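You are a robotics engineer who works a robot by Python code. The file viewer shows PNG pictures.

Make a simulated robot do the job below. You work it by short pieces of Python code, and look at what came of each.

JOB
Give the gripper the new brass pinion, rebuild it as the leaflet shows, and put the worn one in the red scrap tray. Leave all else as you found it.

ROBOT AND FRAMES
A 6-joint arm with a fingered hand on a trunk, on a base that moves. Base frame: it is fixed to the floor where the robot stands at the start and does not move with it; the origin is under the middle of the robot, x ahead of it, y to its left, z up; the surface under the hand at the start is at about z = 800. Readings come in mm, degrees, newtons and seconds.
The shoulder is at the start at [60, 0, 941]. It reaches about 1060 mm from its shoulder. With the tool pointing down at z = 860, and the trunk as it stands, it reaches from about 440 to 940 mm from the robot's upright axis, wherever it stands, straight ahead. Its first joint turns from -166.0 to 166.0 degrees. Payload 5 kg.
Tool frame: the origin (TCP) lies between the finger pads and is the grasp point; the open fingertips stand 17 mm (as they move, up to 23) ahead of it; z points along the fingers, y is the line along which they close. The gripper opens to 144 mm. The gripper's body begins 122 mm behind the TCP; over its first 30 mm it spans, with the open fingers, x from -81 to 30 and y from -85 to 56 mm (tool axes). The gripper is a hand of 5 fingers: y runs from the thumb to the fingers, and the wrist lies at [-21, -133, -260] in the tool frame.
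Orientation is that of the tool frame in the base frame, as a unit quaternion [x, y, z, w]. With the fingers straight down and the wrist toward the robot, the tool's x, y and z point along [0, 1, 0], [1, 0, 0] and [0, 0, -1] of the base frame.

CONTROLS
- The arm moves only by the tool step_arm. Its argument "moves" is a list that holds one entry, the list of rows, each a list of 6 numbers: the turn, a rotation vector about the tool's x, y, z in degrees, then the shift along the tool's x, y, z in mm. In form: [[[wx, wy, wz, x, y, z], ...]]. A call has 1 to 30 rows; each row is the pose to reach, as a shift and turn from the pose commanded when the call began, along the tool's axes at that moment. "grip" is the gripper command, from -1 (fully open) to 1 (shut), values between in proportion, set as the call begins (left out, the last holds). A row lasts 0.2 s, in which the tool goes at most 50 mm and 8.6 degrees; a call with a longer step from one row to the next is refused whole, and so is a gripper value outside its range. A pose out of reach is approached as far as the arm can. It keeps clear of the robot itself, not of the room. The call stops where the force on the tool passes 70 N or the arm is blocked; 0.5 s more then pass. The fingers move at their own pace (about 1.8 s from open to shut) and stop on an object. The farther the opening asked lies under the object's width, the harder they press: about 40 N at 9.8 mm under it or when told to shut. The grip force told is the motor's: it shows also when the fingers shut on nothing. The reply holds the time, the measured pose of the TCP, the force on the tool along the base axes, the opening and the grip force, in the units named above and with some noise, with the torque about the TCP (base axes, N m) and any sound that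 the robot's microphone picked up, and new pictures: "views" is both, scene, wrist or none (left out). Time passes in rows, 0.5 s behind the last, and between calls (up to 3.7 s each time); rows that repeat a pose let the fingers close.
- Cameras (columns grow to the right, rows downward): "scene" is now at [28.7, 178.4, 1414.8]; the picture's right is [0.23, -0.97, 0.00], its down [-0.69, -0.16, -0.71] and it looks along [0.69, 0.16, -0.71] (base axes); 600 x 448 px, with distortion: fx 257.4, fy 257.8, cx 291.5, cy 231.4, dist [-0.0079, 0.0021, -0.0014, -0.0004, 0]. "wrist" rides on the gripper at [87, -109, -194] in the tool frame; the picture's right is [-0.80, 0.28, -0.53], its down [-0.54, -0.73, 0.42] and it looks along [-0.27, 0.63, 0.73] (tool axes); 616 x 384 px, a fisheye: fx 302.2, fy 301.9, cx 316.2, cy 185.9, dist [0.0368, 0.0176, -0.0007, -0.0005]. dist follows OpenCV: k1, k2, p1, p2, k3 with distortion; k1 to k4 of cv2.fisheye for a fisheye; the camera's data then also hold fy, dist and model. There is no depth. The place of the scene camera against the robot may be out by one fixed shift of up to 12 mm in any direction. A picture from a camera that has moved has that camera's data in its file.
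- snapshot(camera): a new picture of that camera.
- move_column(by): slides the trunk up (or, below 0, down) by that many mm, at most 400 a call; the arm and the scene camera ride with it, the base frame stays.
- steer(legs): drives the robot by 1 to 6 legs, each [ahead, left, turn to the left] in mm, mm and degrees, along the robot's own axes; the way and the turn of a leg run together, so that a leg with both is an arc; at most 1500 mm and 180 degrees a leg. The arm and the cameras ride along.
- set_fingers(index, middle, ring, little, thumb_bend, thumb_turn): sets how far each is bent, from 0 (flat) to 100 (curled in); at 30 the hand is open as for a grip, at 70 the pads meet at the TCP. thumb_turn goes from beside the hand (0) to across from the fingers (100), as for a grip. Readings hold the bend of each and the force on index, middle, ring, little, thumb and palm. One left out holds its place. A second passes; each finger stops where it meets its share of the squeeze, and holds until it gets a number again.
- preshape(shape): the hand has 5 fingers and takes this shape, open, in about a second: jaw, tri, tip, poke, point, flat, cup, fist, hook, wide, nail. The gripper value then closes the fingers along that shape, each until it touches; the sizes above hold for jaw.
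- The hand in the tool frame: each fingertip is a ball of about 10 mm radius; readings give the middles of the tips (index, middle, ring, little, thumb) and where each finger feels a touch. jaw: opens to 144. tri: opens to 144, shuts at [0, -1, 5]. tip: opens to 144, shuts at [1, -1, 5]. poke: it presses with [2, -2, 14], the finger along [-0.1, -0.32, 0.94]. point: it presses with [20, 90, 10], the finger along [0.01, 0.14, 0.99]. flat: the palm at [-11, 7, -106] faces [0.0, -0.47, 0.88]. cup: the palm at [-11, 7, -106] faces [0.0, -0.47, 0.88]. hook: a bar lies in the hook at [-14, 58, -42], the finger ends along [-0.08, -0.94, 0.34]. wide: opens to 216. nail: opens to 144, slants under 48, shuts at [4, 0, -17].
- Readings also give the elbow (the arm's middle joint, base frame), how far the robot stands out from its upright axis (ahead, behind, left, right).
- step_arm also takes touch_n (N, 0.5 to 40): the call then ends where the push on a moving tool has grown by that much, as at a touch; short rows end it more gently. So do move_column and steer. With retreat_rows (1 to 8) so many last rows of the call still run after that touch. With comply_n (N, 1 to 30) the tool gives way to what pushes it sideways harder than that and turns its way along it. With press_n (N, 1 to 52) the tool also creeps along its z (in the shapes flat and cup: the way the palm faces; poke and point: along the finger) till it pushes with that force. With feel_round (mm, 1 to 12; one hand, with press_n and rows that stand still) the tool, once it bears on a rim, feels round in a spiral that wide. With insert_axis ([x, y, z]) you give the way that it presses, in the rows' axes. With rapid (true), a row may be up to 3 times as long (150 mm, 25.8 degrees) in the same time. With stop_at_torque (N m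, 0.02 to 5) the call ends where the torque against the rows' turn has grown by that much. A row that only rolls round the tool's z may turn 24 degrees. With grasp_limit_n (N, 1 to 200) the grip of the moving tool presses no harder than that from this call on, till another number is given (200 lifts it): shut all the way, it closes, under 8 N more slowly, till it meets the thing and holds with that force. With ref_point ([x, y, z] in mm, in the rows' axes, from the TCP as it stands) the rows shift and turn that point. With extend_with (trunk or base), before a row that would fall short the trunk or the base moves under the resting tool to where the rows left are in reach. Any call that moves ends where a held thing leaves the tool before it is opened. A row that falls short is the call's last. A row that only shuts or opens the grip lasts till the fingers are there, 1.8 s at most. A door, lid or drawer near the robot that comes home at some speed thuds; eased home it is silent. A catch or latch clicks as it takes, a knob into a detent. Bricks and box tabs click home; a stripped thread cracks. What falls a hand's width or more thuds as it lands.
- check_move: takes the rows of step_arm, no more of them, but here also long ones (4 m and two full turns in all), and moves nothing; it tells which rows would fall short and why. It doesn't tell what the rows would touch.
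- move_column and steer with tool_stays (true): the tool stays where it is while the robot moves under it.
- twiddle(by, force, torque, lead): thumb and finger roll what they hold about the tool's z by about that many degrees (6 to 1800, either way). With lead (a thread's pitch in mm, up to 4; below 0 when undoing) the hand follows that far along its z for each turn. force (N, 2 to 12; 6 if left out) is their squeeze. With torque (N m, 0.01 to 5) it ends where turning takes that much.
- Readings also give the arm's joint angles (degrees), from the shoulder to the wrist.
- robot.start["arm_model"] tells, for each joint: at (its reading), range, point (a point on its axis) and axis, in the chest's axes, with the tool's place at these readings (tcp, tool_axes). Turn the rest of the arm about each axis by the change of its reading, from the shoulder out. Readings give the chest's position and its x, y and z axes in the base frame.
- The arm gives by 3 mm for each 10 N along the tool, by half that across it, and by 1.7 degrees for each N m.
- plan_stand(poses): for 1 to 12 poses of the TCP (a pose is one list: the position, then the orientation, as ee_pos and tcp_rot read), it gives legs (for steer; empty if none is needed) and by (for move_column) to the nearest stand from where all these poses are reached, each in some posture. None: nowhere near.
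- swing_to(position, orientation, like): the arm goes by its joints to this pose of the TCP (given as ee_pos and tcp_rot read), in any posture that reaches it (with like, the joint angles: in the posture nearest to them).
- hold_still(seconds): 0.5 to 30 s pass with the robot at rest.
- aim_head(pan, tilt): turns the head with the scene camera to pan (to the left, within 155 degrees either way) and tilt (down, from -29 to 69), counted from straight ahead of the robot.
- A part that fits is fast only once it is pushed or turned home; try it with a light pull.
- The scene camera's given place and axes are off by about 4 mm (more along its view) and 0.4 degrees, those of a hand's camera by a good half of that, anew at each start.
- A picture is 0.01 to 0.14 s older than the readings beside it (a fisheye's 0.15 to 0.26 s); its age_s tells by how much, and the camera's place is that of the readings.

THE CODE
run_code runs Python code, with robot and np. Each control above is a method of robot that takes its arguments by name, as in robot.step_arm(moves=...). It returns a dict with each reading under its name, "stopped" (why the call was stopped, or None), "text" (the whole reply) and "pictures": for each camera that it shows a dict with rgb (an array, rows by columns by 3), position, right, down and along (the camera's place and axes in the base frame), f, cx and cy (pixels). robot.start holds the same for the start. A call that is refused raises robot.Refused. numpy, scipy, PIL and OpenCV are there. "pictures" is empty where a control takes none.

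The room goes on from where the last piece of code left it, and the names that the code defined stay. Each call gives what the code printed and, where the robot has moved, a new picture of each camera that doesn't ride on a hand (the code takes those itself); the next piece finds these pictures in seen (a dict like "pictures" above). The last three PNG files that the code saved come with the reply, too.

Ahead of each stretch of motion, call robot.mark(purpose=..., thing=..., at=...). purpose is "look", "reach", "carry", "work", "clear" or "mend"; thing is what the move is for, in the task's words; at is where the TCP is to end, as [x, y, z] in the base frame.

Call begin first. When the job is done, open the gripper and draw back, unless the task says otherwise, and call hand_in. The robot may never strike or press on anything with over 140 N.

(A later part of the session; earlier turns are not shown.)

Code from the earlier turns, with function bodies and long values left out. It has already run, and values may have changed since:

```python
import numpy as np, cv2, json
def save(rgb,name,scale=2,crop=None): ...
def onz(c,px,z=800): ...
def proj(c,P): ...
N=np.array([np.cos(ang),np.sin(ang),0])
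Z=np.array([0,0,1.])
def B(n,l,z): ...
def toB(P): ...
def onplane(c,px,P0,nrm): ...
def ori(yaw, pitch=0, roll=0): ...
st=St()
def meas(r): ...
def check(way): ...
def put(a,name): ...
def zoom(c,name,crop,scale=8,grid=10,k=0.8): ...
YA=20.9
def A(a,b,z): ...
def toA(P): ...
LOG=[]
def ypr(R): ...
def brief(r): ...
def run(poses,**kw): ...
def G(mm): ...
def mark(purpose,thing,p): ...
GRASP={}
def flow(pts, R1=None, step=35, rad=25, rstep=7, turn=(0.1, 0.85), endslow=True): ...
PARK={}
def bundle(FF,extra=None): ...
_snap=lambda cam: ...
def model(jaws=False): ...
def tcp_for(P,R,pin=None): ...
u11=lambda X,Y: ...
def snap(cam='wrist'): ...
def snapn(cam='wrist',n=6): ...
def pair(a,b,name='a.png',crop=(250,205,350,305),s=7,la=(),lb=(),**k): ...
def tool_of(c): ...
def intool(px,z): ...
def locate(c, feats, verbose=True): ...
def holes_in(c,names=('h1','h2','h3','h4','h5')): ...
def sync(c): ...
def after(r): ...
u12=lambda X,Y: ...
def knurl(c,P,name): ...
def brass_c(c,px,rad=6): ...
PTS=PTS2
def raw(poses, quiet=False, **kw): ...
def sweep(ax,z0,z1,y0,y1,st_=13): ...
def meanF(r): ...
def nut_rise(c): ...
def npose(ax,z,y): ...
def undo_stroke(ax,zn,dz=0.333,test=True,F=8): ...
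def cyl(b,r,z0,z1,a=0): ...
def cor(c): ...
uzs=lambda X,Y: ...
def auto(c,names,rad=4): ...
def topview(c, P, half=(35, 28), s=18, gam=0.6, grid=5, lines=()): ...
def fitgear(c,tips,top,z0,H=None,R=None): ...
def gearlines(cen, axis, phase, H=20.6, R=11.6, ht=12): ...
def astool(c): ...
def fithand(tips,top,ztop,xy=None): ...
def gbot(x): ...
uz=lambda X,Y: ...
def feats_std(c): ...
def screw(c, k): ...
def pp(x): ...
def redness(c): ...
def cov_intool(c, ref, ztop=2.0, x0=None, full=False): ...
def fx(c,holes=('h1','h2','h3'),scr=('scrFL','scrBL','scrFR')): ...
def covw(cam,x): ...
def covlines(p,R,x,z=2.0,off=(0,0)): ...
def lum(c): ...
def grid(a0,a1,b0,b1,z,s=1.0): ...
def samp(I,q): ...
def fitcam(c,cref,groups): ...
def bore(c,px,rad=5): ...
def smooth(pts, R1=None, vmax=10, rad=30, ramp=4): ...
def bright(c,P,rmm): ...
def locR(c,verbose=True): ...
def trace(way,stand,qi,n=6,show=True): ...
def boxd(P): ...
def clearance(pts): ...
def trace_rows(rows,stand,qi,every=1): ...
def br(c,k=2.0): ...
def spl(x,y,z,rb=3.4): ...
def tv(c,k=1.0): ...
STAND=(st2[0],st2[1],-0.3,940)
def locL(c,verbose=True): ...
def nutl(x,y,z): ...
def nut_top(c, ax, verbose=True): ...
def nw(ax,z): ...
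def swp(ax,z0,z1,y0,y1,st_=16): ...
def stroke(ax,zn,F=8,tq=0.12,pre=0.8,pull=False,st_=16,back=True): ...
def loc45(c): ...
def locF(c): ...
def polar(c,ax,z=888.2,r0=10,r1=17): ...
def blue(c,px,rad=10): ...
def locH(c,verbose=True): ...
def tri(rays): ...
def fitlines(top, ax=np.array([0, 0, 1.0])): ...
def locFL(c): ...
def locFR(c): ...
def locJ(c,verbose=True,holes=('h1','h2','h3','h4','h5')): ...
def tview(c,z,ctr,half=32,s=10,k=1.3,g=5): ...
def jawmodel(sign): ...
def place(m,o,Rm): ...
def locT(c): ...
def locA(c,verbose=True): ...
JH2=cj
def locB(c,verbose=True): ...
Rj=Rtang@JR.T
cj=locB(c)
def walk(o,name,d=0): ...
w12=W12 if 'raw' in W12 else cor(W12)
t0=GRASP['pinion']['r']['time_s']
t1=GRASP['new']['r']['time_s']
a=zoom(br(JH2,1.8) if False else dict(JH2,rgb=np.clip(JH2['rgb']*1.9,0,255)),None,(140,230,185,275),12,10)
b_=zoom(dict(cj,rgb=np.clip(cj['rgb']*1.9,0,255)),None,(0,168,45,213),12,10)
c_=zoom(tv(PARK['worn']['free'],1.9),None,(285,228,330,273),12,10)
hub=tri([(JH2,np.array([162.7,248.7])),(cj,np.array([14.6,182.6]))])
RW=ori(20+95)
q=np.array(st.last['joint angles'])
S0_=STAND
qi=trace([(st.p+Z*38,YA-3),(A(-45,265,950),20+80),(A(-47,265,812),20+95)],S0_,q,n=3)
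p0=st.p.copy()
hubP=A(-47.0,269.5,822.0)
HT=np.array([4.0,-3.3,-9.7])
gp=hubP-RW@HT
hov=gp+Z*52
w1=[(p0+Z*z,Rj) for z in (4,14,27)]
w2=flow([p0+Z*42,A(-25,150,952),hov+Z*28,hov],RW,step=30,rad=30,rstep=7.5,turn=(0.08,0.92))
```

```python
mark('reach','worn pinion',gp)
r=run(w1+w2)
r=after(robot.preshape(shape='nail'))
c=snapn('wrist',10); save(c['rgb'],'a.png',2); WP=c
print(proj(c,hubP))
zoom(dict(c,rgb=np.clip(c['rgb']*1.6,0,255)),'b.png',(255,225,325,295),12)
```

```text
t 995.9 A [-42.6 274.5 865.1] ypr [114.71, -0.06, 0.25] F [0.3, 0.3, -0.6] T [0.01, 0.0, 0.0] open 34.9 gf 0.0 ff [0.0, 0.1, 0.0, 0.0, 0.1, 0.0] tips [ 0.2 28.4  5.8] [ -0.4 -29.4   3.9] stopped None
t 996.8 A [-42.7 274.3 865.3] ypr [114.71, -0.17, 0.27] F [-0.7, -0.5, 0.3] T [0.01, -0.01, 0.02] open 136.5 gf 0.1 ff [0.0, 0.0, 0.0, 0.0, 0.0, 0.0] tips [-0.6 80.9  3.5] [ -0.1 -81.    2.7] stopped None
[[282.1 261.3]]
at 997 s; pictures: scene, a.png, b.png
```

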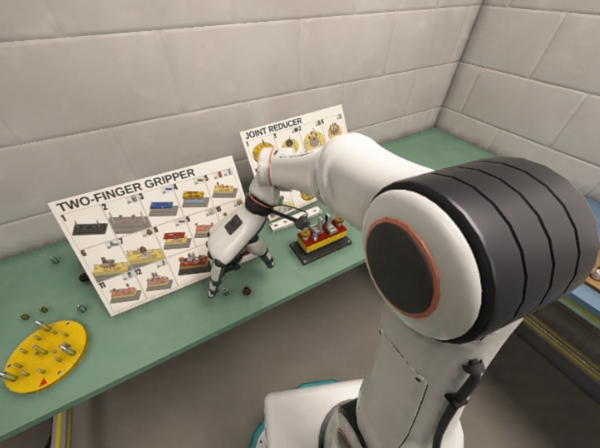

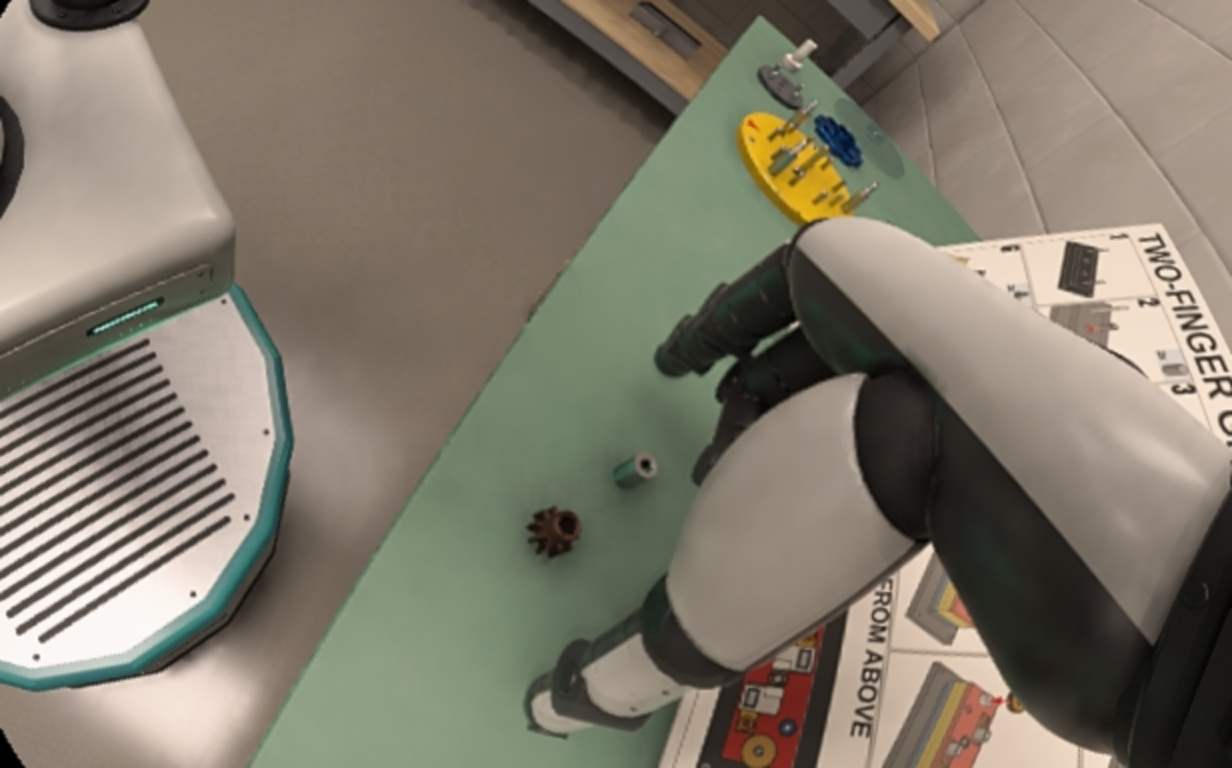

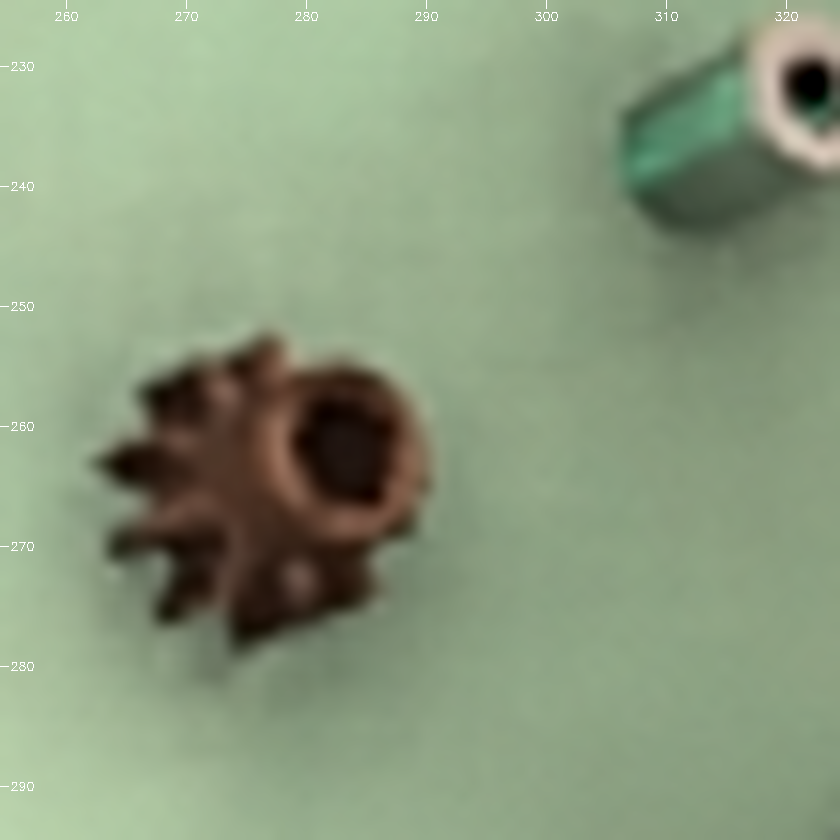

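```python
hubP=onz(c,(283.3,262.0),822.0); print(toA(hubP),toA(tri([(c,np.array([283.3,262.0])),(cj,np.array([14.6,182.6]))])))
st.p=tool_of(c)[0]; st.R=RW; p0=st.p.copy()
gp=hubP-RW@HT; print(toA(gp),toA(p0))
tg=gp+Z*7
way=[(p0+(tg-p0)*np.array([min(1,f*2.5),min(1,f*2.5),f]),RW) for f in (0.04,0.12,0.25,0.42,0.62,0.8,0.93,1,1)]
r=raw(way,grip=G(30),grasp_limit_n=200)
c=snapn('wrist',10)
a=zoom(tv(PARK['worn']['free'],1.8),None,(278,218,338,278),10,10); b_=zoom(tv(c,1.8),None,(278,218,338,278),10,10)
put(np.hstack([a,b_]),'a.png'); print(proj(c,hubP),toA(tool_of(c)[0]),toA(tool_of(PARK['worn']['free'])[0]))
```

```text
[-45.8 269.6 822. ] [-46.9 268.1 824.3]
[-42.  273.2 812.3] [-41.5 273.  866.4]
t 999.4 A [-44.2 273.7 817. ] ypr [114.71, -0.17, 0.27] F [-0.1, -0.9, 0.5] T [-0.01, 0.01, -0.01] open 31.3 gf 0.0 ff [0.0, 0.0, 0.0, 0.1, 0.0, 0.1] tips [  3.4  24.1 -15.8] [  3.5 -28.2 -17.8] stopped None
[[313.5 250.5]] [-43.  274.8 816.3] [-46.  264.7 813.9]
at 999 s; pictures: scene, a.png
```

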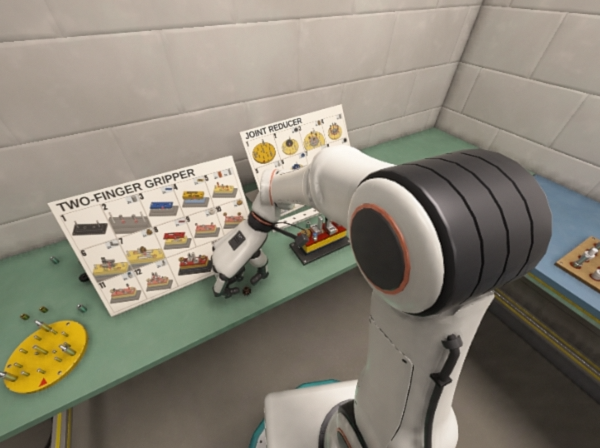

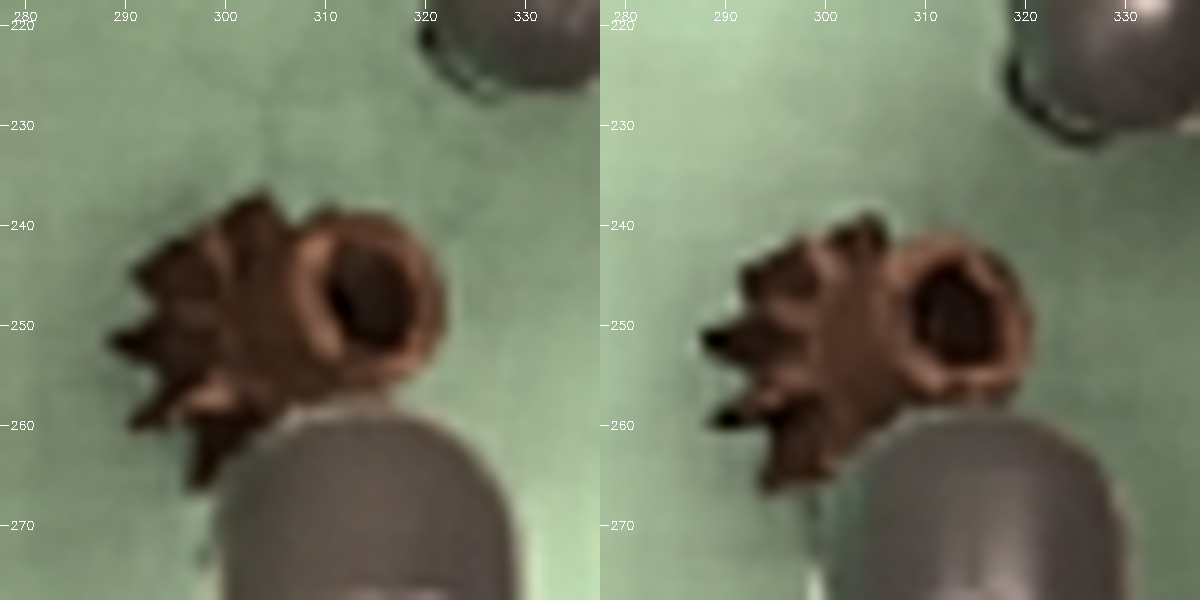

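```python
zt=0.5*(tool_of(c)[0][2]+r['ee_pos'][2]); h=intool((313.0,249.4),zt-822.0); print(h.round(1))
e=h-HT; e[2]=0; p0=st.p.copy(); d=RW@e*0.7-Z*(zt-812.2); print(d.round(1))
r=raw([(p0+d*f,RW) for f in (0.5,0.9,1)],touch_n=3)
c=snapn('wrist',8); WP2=c
a=zoom(tv(PARK['worn']['free'],1.8),None,(278,218,338,278),10,10); b_=zoom(tv(c,1.8),None,(278,218,338,278),10,10)
put(np.hstack([a,b_]),'a.png'); print(toA(tool_of(c)[0]))
```

```text
[ 3.7 -4.3 -5.3]
[ 0.5 -0.5 -4.5]
t 1000.5 A [-44.1 273.4 812.1] ypr [114.71, -0.17, 0.27] F [0.0, 0.2, -0.3] T [0.0, 0.0, 0.0] open 29.0 gf 0.1 ff [0.0, 0.1, 0.1, 0.1, 0.0, 0.0] tips [  3.3  25.6 -16. ] [  3.5 -25.8 -18.3] stopped None
[-42.3 273.5 813.5]
at 1000 s; pictures: scene, a.png
```

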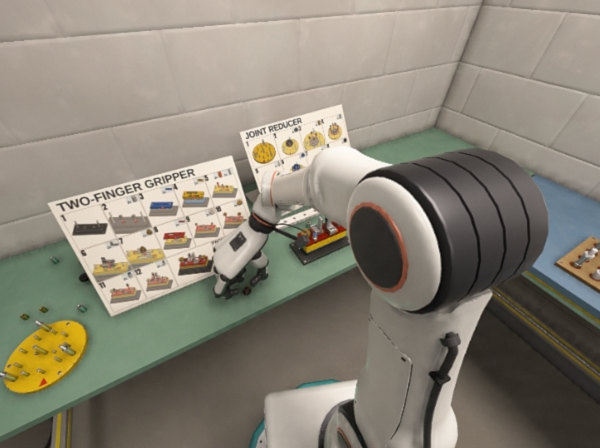

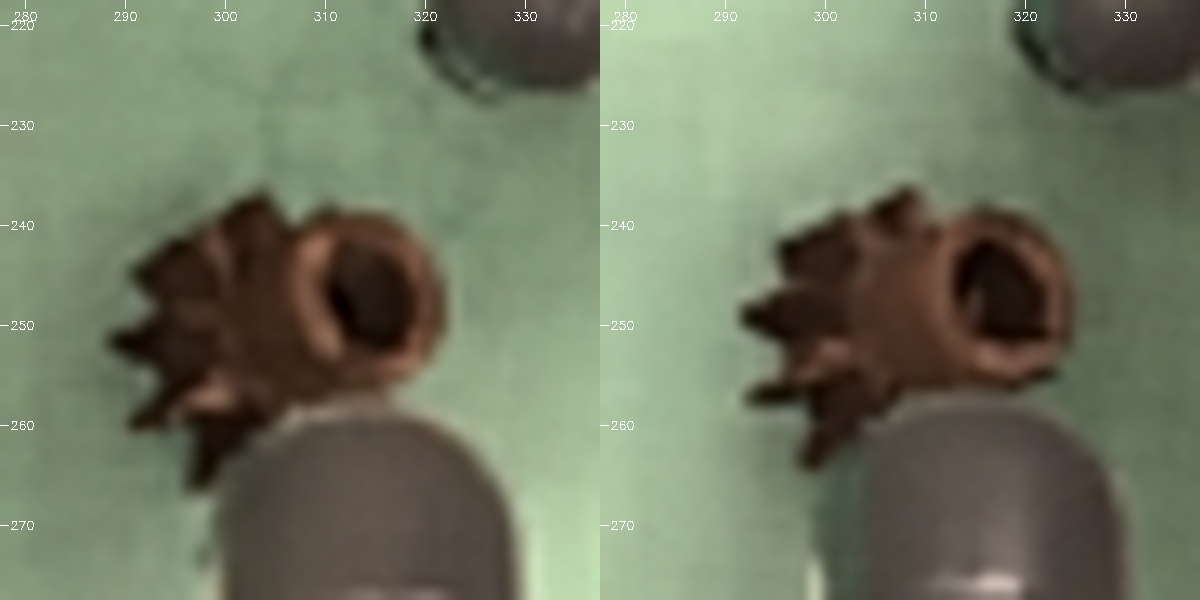

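```python
print(intool((317.2,246.8),-9.5).round(1))
p0=st.p.copy()
r=raw([(p0,RW)],grip=1,grasp_limit_n=6)
c1=snapn('wrist',4)
ok=r['finger forces'][0]>2 and r['finger forces'][4]>2
if ok:
    mark('carry','worn pinion',B(815,-123,816))
    r=raw([(p0+Z*z,RW) for z in (1,3,5.5,7,7)])
c=snapn('wrist',6)
put(np.hstack([zoom(tv(x,1.8),None,(278,218,338,278),8,10) for x in (PARK['worn']['img'],c1,c)]),'a.png')
```

```text
[ 3.  -2.8 -9.5]
t 1002.6 A [-44.3 273.4 812.2] ypr [114.71, -0.09, 0.14] F [-0.1, -0.2, 0.0] T [0.0, 0.01, 0.01] open 4.2 gf 6.2 ff [5.5, 0.1, 0.0, 0.0, 5.2, 0.0] tips [  5.   12.3 -14.7] [  3.1 -16.  -18.7] stopped None
    ['mean force: [-0.06, 0.04, 0.2]', 'touch: [[2.1, 4.7, -7.4], -, -, -, [3.7, -8.5, -6.9]]']
t 1003.9 A [-45.4 273.5 820. ] ypr [114.71, -0.17, 0.27] F [-0.1, -0.2, 0.3] T [0.01, -0.01, 0.01] open 4.1 gf 5.9 ff [5.2, 0.0, 0.0, 0.1, 5.0, 0.0] tips [  5.   12.3 -14.7] [  3.1 -16.  -18.7] stopped None
    ['touch: [[1.5, 4.9, -6.0], -, -, -, [3.0, -9.3, -6.8]]']
at 1004 s; pictures: scene, a.png
```

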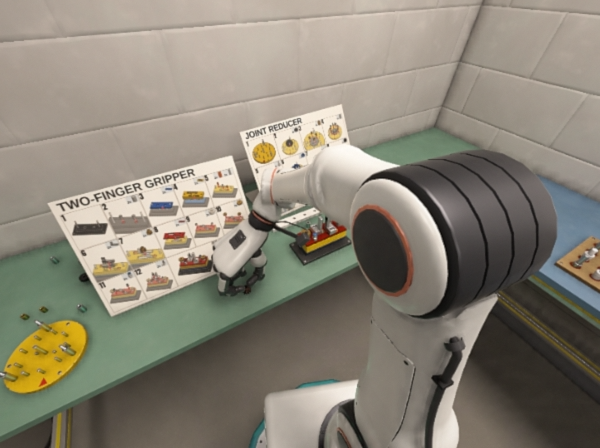

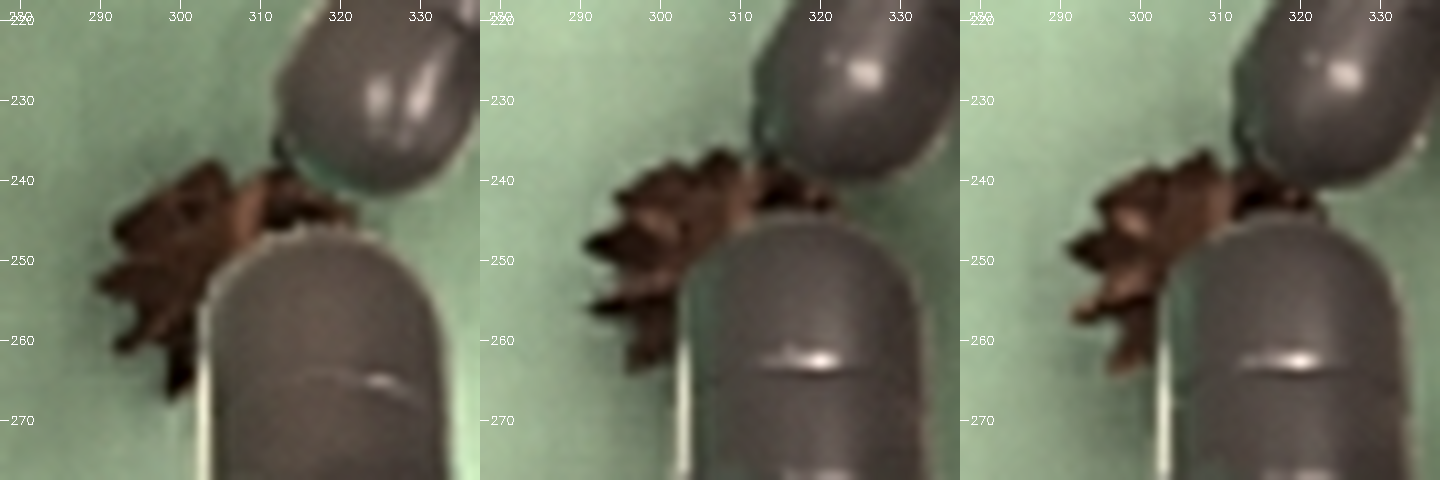

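```python
r=after(robot.move_column(by=225))
print(r['text'])
c=snapn('wrist',6); HW=c
put(np.hstack([zoom(tv(x,1.8),None,(278,218,338,278),8,10) for x in (c1,c)]),'a.png'); save(c['rgb'],'b.png',2)
```

```text
t 1007.0 A [ -43.5  272.1 1043.9] ypr [114.71, -0.06, 0.25] F [0.0, -0.1, 0.4] T [-0.01, -0.02, -0.01] open 4.1 gf 5.5 ff [5.1, 0.0, 0.0, 0.0, 5.0, 0.0] tips [  5.   12.3 -14.7] [  3.1 -16.  -18.7] stopped None
    ['touch: [[2.2, 5.2, -7.3], -, -, -, [3.7, -7.9, -7.0]]']
time_s: 1007.0
ee_pos: [486.0, -19.6, 1043.9]
tcp_rot: [-0.214, 0.977, -0.002, 0.001]
contact_force: [0.0, -0.1, 0.4]
torque: [-0.01, -0.02, -0.01]
opening: 4.1
grip_force: 5.5
shape: nail
bend: [74.0, 100.0, 100.0, 100.0, 53.0, 100.0]
finger forces: [5.1, 0.0, 0.0, 0.0, 5.0, 0.0]
fingertips: [[5.0, 12.3, -14.7], [-11.8, -2.9, -83.0], [-36.0, -6.3, -92.9], [-51.4, -8.4, -100.3], [3.1, -16.0, -18.7]]
touch: [[2.2, 5.2, -7.3], -, -, -, [3.7, -7.9, -7.0]]
joint angles: [-13.5, 8.5, 0.0, 116.7, 15.8, 81.2, -144.0]
elbow: [208.1, -213.0, 1509.8]
trunk travel left (down, up): [-574.0, 16.0]
robot x, y, heading: [63.8, -234.1, -0.3]
stands out: [565.0, 319.0, 319.0, 319.0]
chest position: [61.2, -231.9, 1165.4]
chest axes: [[1.0, -0.0071, -0.0007], [0.0071, 1.0, -0.0008], [0.0007, 0.0008, 1.0]]
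head pan, tilt: [-8.0, 45.0]
at 1007 s; pictures: scene, a.png, b.png
```

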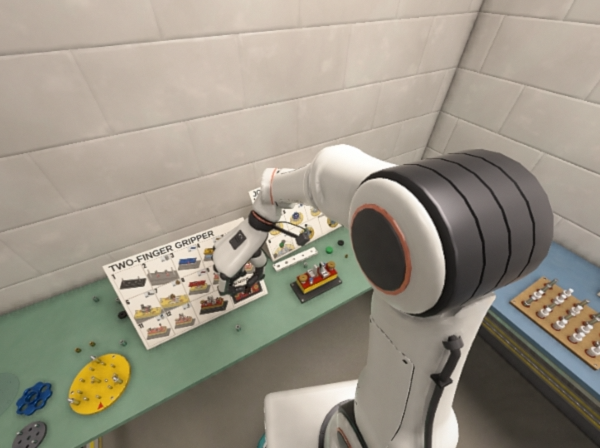

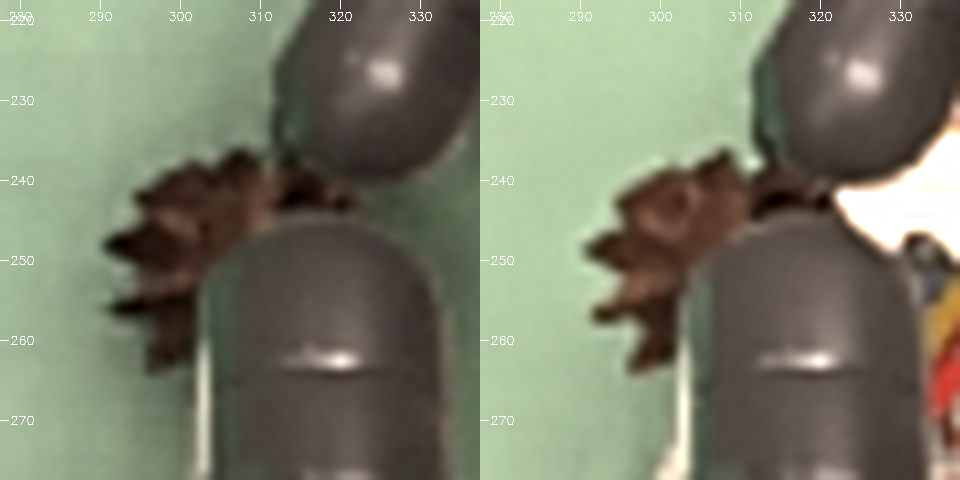

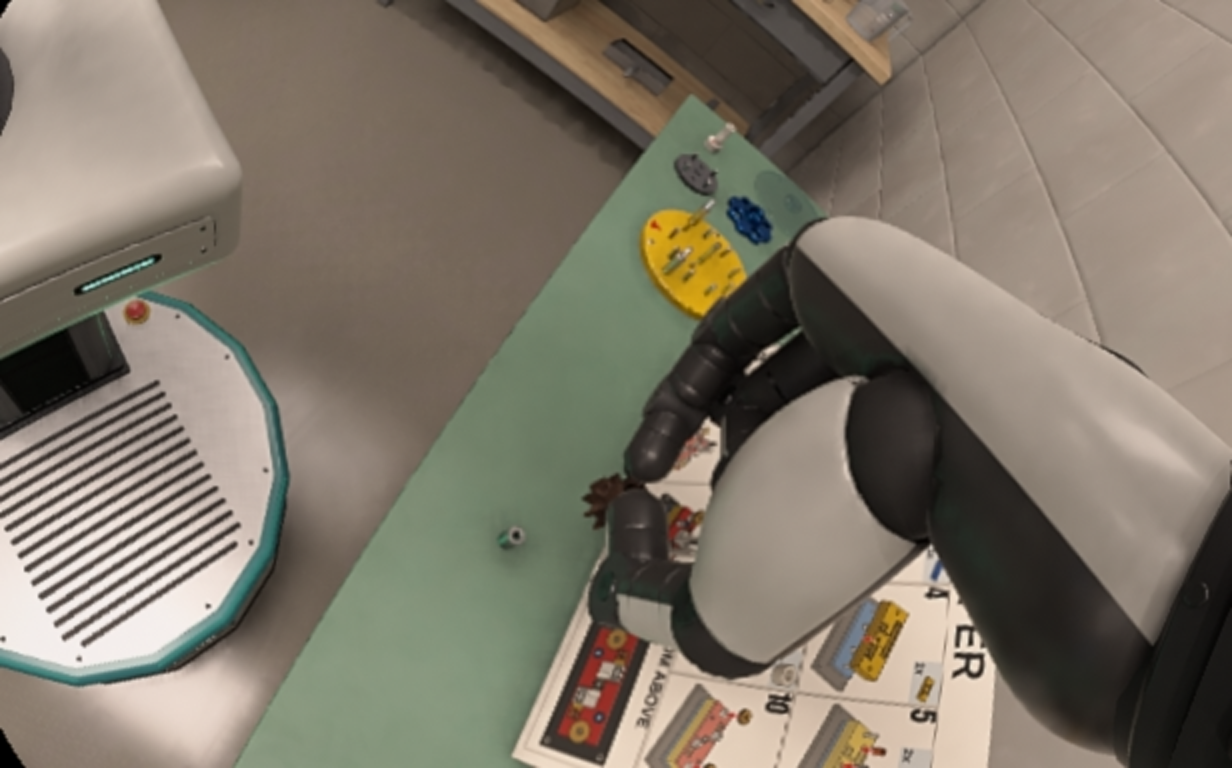

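```python
s=snapn('scene',6)
a=zoom(s,None,(245,365,385,448),5,10); b_=zoom(c,None,(0,60,140,143),5,10); put(np.hstack([a,b_]),'a.png')
P=tri([(s,np.array([266.5,395.5])),(c,np.array([116.,85.]))]); print('carriage top front left',toB(P),P, 'rel axis',P[:2]-np.array([63.8,-234.1]))
P2=onz(s,(357,379.5),P[2]); print(toB(P2),P2[:2]-np.array([63.8,-234.1]))
print('bottom', onplane(c,(117,126),P,np.array([1,0,0.])))
```

```text
carriage top front left [ 210.1 -136.3  983.3] [244.1 -56.2 983.3] rel axis [180.3 177.9]
[ 140.9 -331.4  983.3] [182.  -29.1]
bottom [244.1 -53.6 908.6]
at 1007 s; pictures: a.png
```

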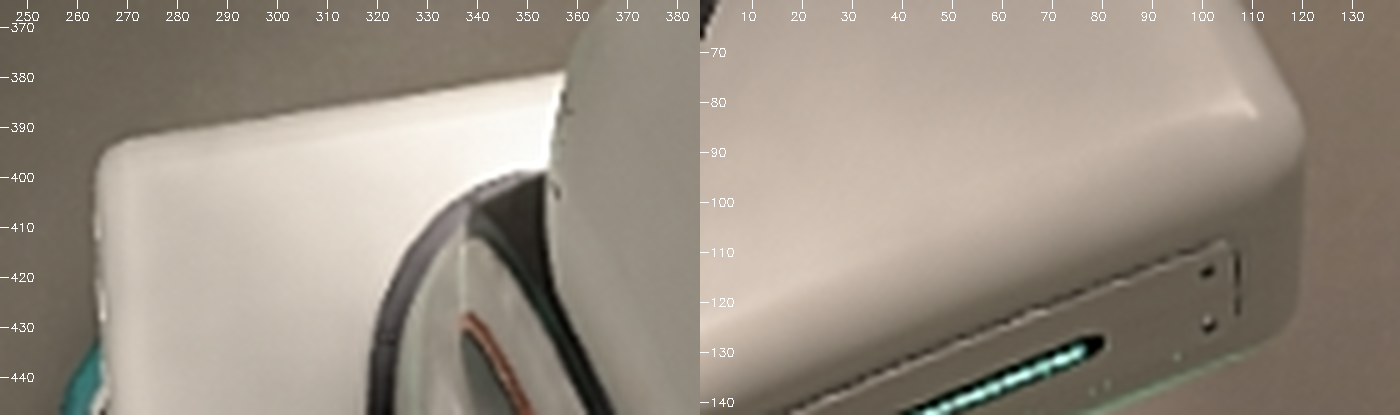

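```python
r=after(robot.steer(legs=[[126.6,46.8,0]]))
print([l for l in r['text'].split('\n') if l.startswith(('robot x','chest pos','joint'))])
c=snapn('wrist',6); HW2=c
put(np.hstack([zoom(tv(x,1.8),None,(278,218,338,278),8,10) for x in (c1,c)]),'a.png'); save(c['rgb'],'b.png',2)
print(toB(st.p))
```

```text
t 1008.6 A [  90.9  271.4 1044.9] ypr [114.71, -0.09, 0.14] F [0.3, 0.3, -1.5] T [-0.02, -0.01, 0.03] open 3.8 gf 6.4 ff [5.1, 0.0, 0.0, 0.0, 5.0, 0.1] tips [  5.   12.3 -14.7] [  3.1 -16.  -18.7] stopped None
    ['touch: [[1.8, 5.3, -7.2], -, -, -, [3.5, -8.5, -6.9]]']
['joint angles: [-13.5, 8.3, 0.0, 116.7, 15.8, 81.4, -144.0]', 'robot x, y, heading: [186.5, -187.5, -0.5]', 'chest position: [190.2, -184.3, 1165.0]']
[ 584.4 -183.2 1044.9]
at 1009 s; pictures: scene, a.png, b.png
```

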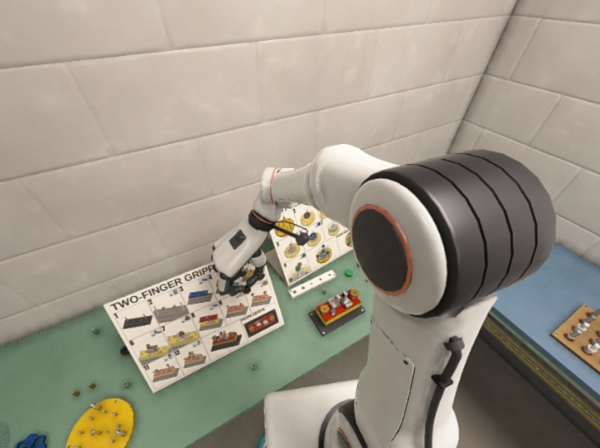

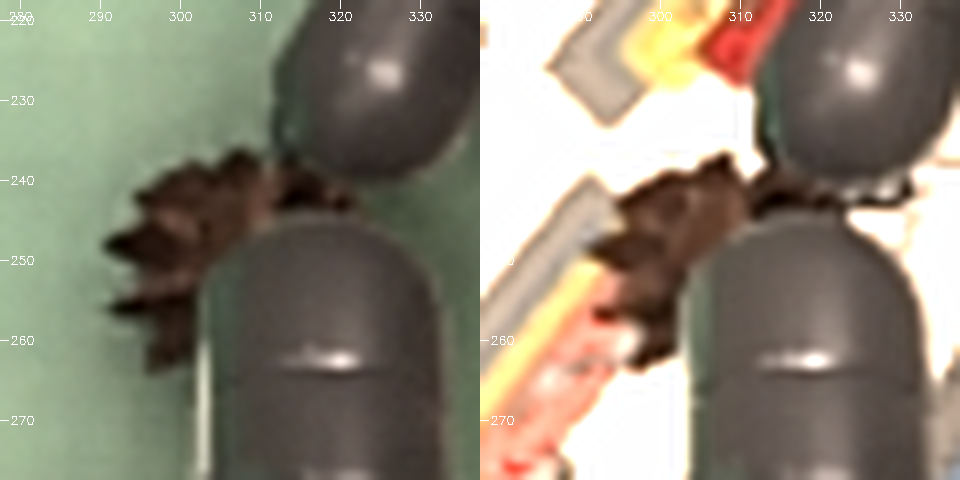

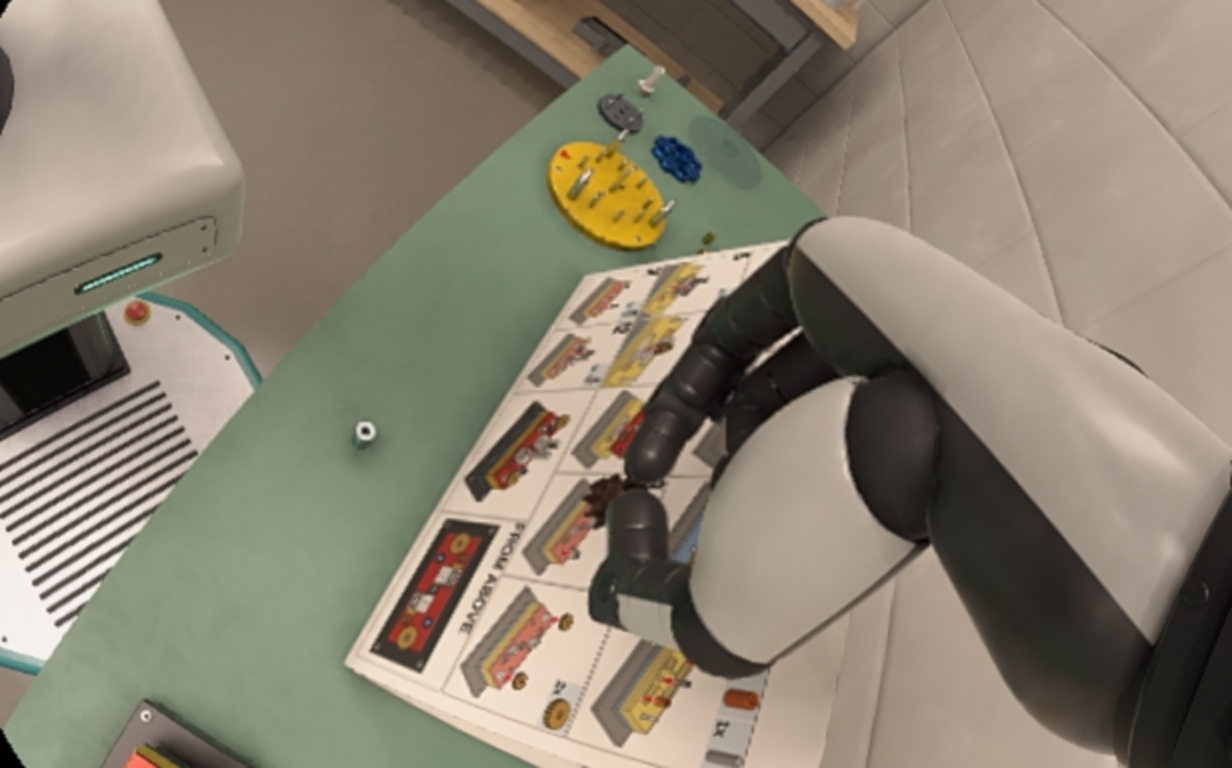

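```python
st.R=RW
top=B(808,-125,1108)
way=smooth([st.p+Z*68+N*25,top],RW,vmax=24,rad=50,ramp=4)
print([toB(p).round(0).tolist() for p,R in way]); check(way)
r=run(way+[way[-1]])
c=snapn('wrist',10); TOPW=c; save(c['rgb'],'a.png',2)
s=snapn('scene',10); TOPS=s; zoom(s,'b.png',(140,110,340,320),5,20)
```

```text
[[586.0, -183.0, 1049.0], [589.0, -183.0, 1057.0], [594.0, -183.0, 1070.0], [602.0, -182.0, 1086.0], [618.0, -180.0, 1101.0], [637.0, -175.0, 1110.0], [659.0, -169.0, 1112.0], [680.0, -163.0, 1111.0], [701.0, -156.0, 1111.0], [723.0, -150.0, 1110.0], [744.0, -144.0, 1110.0], [765.0, -138.0, 1109.0], [782.0, -133.0, 1109.0], [795.0, -129.0, 1108.0], [804.0, -126.0, 1108.0], [808.0, -125.0, 1108.0]]
every row is in reach
fingertips at the last pose, as now bent (base frame): [[793.0, 166.0, 1123.0], [814.0, 160.0, 1191.0], [837.0, 167.0, 1201.0], [853.0, 172.0, 1208.0], [806.0, 141.0, 1126.0]]
t 1013.0 A [ 314.6  326.4 1108.3] ypr [114.71, -0.17, 0.27] F [-0.2, 0.6, -0.3] T [0.0, 0.02, -0.02] open 3.8 gf 6.0 ff [5.1, 0.0, 0.0, 0.0, 5.1, 0.0] tips [  5.   12.3 -14.7] [  3.1 -16.  -18.7] stopped None
    ['touch: [[2.4, 4.6, -7.4], -, -, -, [2.9, -7.9, -7.1]]']
at 1013 s; pictures: scene, a.png, b.png
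```

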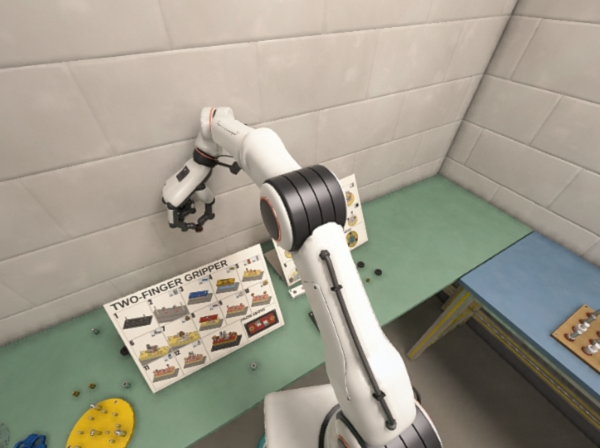

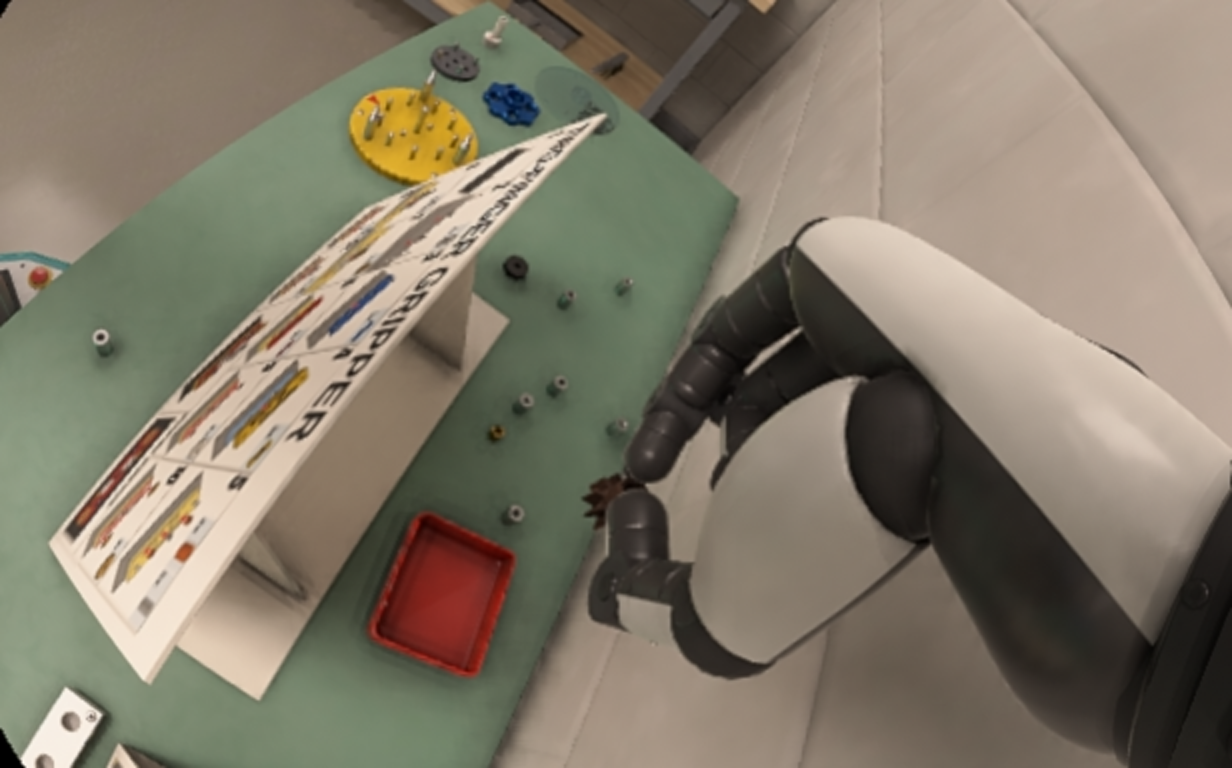

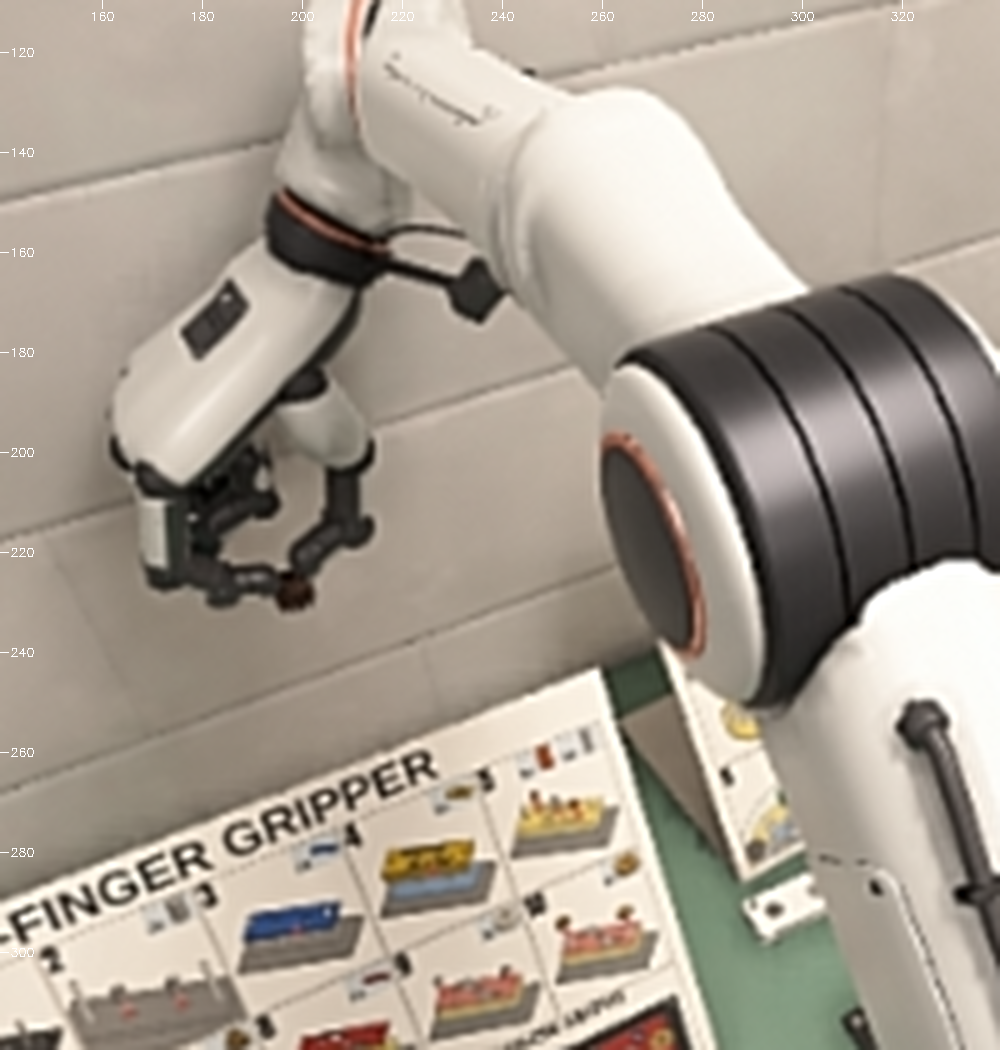

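```python
c=TOPW; s=TOPS; p,R=tool_of(c); print('tcp',toB(p),'cam',toB(np.array(c['position'])))
print('rim',[toB(onz(c,px,831))[:2].round(0).tolist() for px in ((210,255.5),(259,275.5),(238.5,339),(183.5,318))])
print('floor',[toB(onz(c,px,804))[:2].round(0).tolist() for px in ((211.5,267),(250,283),(231,333),(189,316))])
print('wall',[toB(onz(c,px,801.5))[:2].round(0).tolist() for px in ((370,100),(357,130),(294,277),(268,338),(247,384))])
print('leaflet top',[toB(onz(c,px,1064))[:2].round(0).tolist() for px in ((75,342),(120,279),(160,221),(230,136),(303.5,57.5))])
print('foot',toB(onz(c,(130,350),803)).round(0),toB(onz(c,(255,160),803)).round(0),'lfBR',toB(onz(c,(25,272),804)).round(0),toB(PTS['lfBR']).round(0))
print('tri top right',toB(tri([(c,np.array([75,342.])),(s,np.array([259.3,243.5]))])),toB(tri([(c,np.array([75,342.])),(w12,np.array([488,22.]))])))
print('bush near tray',toB(onz(c,(257.5,257),822)))
ps,Rs=meas(r)
def hand(px,x): return (Rs.T@(onplane(s,px,ps+Rs@np.array([x,0,0]),Rs[:,0])-ps)).round(0)
for nm,px,x in (('pinion',(198.5,228.5),3),('index tip low',(193,228.5),5),('DIP low',(184,231),5),('PIP low',(173,227.5),5),('PIP out',(168.5,222),5),('MCP out',(161.5,195),-20),('thumb IP low',(210,219.5),3),('thumb IP out',(214.5,215),3),('thumb MCP out',(214.5,200),3),('cam mid',(235,167.5),87),('cam r',(240.5,168),87),('cam l',(229.5,168),87),('cam top',(235,161),87),('cam bot',(236,174),87)):
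    print(nm,hand(px,x))
print(proj(s,np.array(c['position'])))
zoom(s,'a.png',(155,140,255,240),10,10)
```

```text
tcp [ 807.3 -125.8 1108.7] cam [ 728.1 -242.8 1301.8]
rim [[763.0, -83.0], [849.0, -64.0], [868.0, -174.0], [779.0, -189.0]]
floor [[777.0, -90.0], [848.0, -75.0], [860.0, -167.0], [788.0, -179.0]]
wall [[905.0, 648.0], [907.0, 464.0], [918.0, -17.0], [923.0, -143.0], [924.0, -229.0]]
leaflet top [[699.0, -274.0], [699.0, -219.0], [697.0, -164.0], [695.0, -52.0], [691.0, 149.0]]
foot [ 739. -272.  803.] [731. 148. 803.] lfBR [ 547. -276.  804.] [ 547. -278.  806.]
tri top right [ 698.7 -275.7 1065.5] [ 698.3 -273.3 1065.3]
bush near tray [833.4 -33.6 822. ]
pinion [ 3. -6.  4.]
index tip low [ 5.  8. -6.]
DIP low [ 5. 34. -9.]
PIP low [  5.  56. -36.]
PIP out [  5.  61. -59.]
MCP out [ -20.   49. -128.]
thumb IP low [  3. -46. -13.]
thumb IP out [  3. -62. -23.]
thumb MCP out [  3. -74. -74.]
cam mid [  87. -121. -206.]
cam r [  87. -135. -200.]
cam l [  87. -108. -209.]
cam top [  87. -124. -222.]
cam bot [  87. -121. -188.]
[[232.4 173.6]]
at 1013 s; pictures: a.png
```

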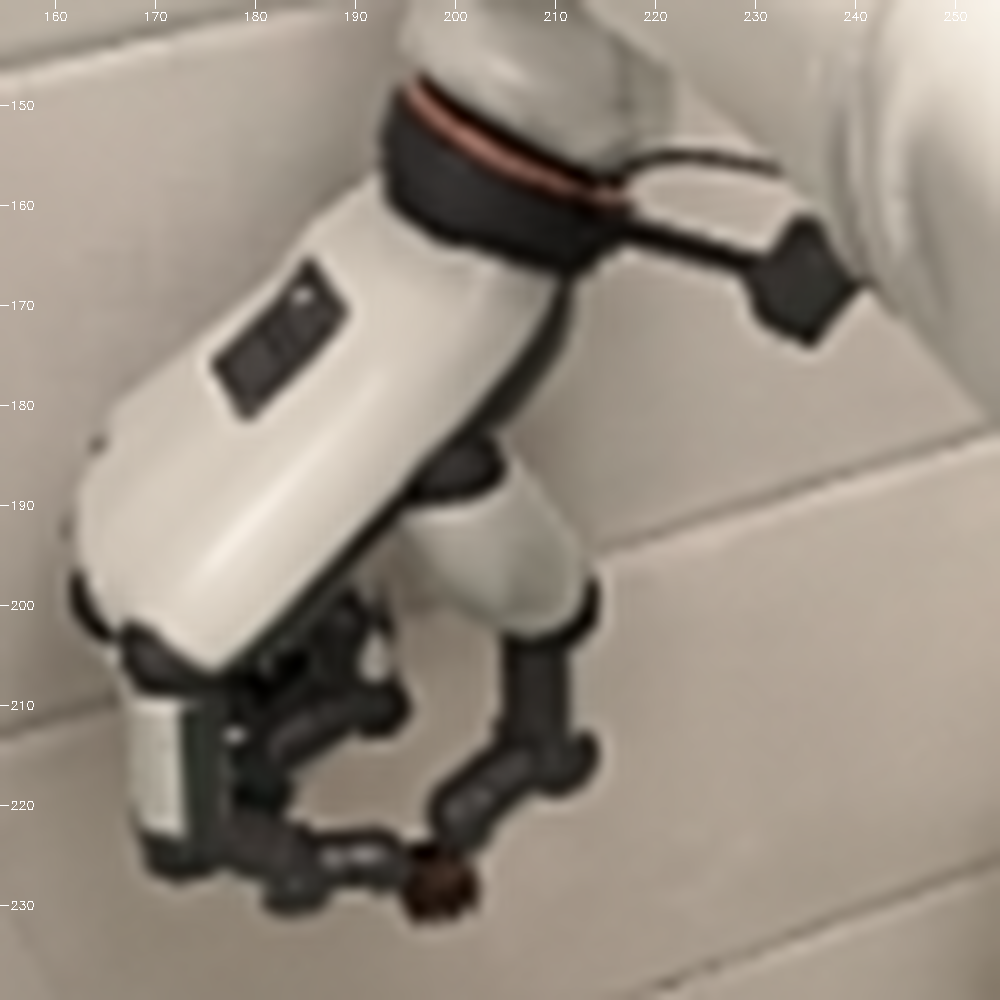

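```python
print([l for l in r['text'].split('\n') if l.startswith(('robot x','stands','joint','elbow','chest pos'))])
x0=np.array([186.5,-187.5]); hd=np.radians(-0.5); ah=np.array([np.cos(hd),np.sin(hd)]); lf=np.array([-np.sin(hd),np.cos(hd)])
for nm,t in (('wrist',(-21.7,-133,-260)),('hand edge a',(-82,-40,-160)),('hand edge b',(-82,40,-110)),('hand corner',(-82,-94,-184))):
    P=ps+Rs@np.array(t); print(nm,toB(P).round(0),'ahead',round(float((P[:2]-x0)@ah)),'left',round(float((P[:2]-x0)@lf)))
STAND=(toB(np.r_[x0,0])[0],toB(np.r_[x0,0])[1],-0.5,1165); print(STAND)
trace([(B(814,-125,1108),115),(B(814,-125,815),115)],STAND,np.array(r['joint angles']),n=4)
check([(B(814,-125,z),RW) for z in (1000,900,815)])
zoom(s,'a.png',(185,95,265,175),12,10)
```

```text
['joint angles: [-20.6, 39.8, 0.0, 61.4, 5.9, 100.5, -131.4]', 'elbow: [489.3, -98.2, 1411.8]', "joints allow a turn about the tool's z of: [80.0, -30.0]", 'robot x, y, heading: [186.5, -187.5, -0.5]', 'stands out: [748.0, 319.0, 419.0, 319.0]', 'chest position: [190.0, -184.6, 1164.3]']
wrist [ 839. -254. 1369.] ahead 687 left 241
hand edge a [ 892. -157. 1269.] ahead 702 left 351
hand edge b [ 885.  -78. 1218.] ahead 668 left 423
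hand corner [ 896. -211. 1293.] ahead 725 left 302
(np.float64(111.12389690300904), np.float64(-239.97912312759505), -0.5, 1165)
[ 814. -125. 1035.] 115 [ -21.   45.    0.   63.   10.   93. -133.] 0.0 elb [ 445. -260. 1387.] wr [ 847. -256. 1295.]
[ 814. -125.  962.] 115 [ -21.   49.    0.   67.   14.   86. -134.] 0.0 elb [ 461. -260. 1366.] wr [ 847. -256. 1222.]
[ 814. -125.  888.] 115 [ -21.   55.    0.   67.   18.   79. -137.] 0.0 elb [ 479. -259. 1335.] wr [ 847. -256. 1148.]
[ 814. -125.  815.] 115 [ -21.   62.    0.   65.   21.   74. -139.] 0.0 elb [ 498. -259. 1295.] wr [ 847. -256. 1075.]
every row is in reach
fingertips at the last pose, as now bent (base frame): [[799.0, 168.0, 830.0], [821.0, 161.0, 898.0], [844.0, 169.0, 908.0], [859.0, 174.0, 915.0], [813.0, 143.0, 833.0]]
at 1013 s; pictures: scene, a.png
```

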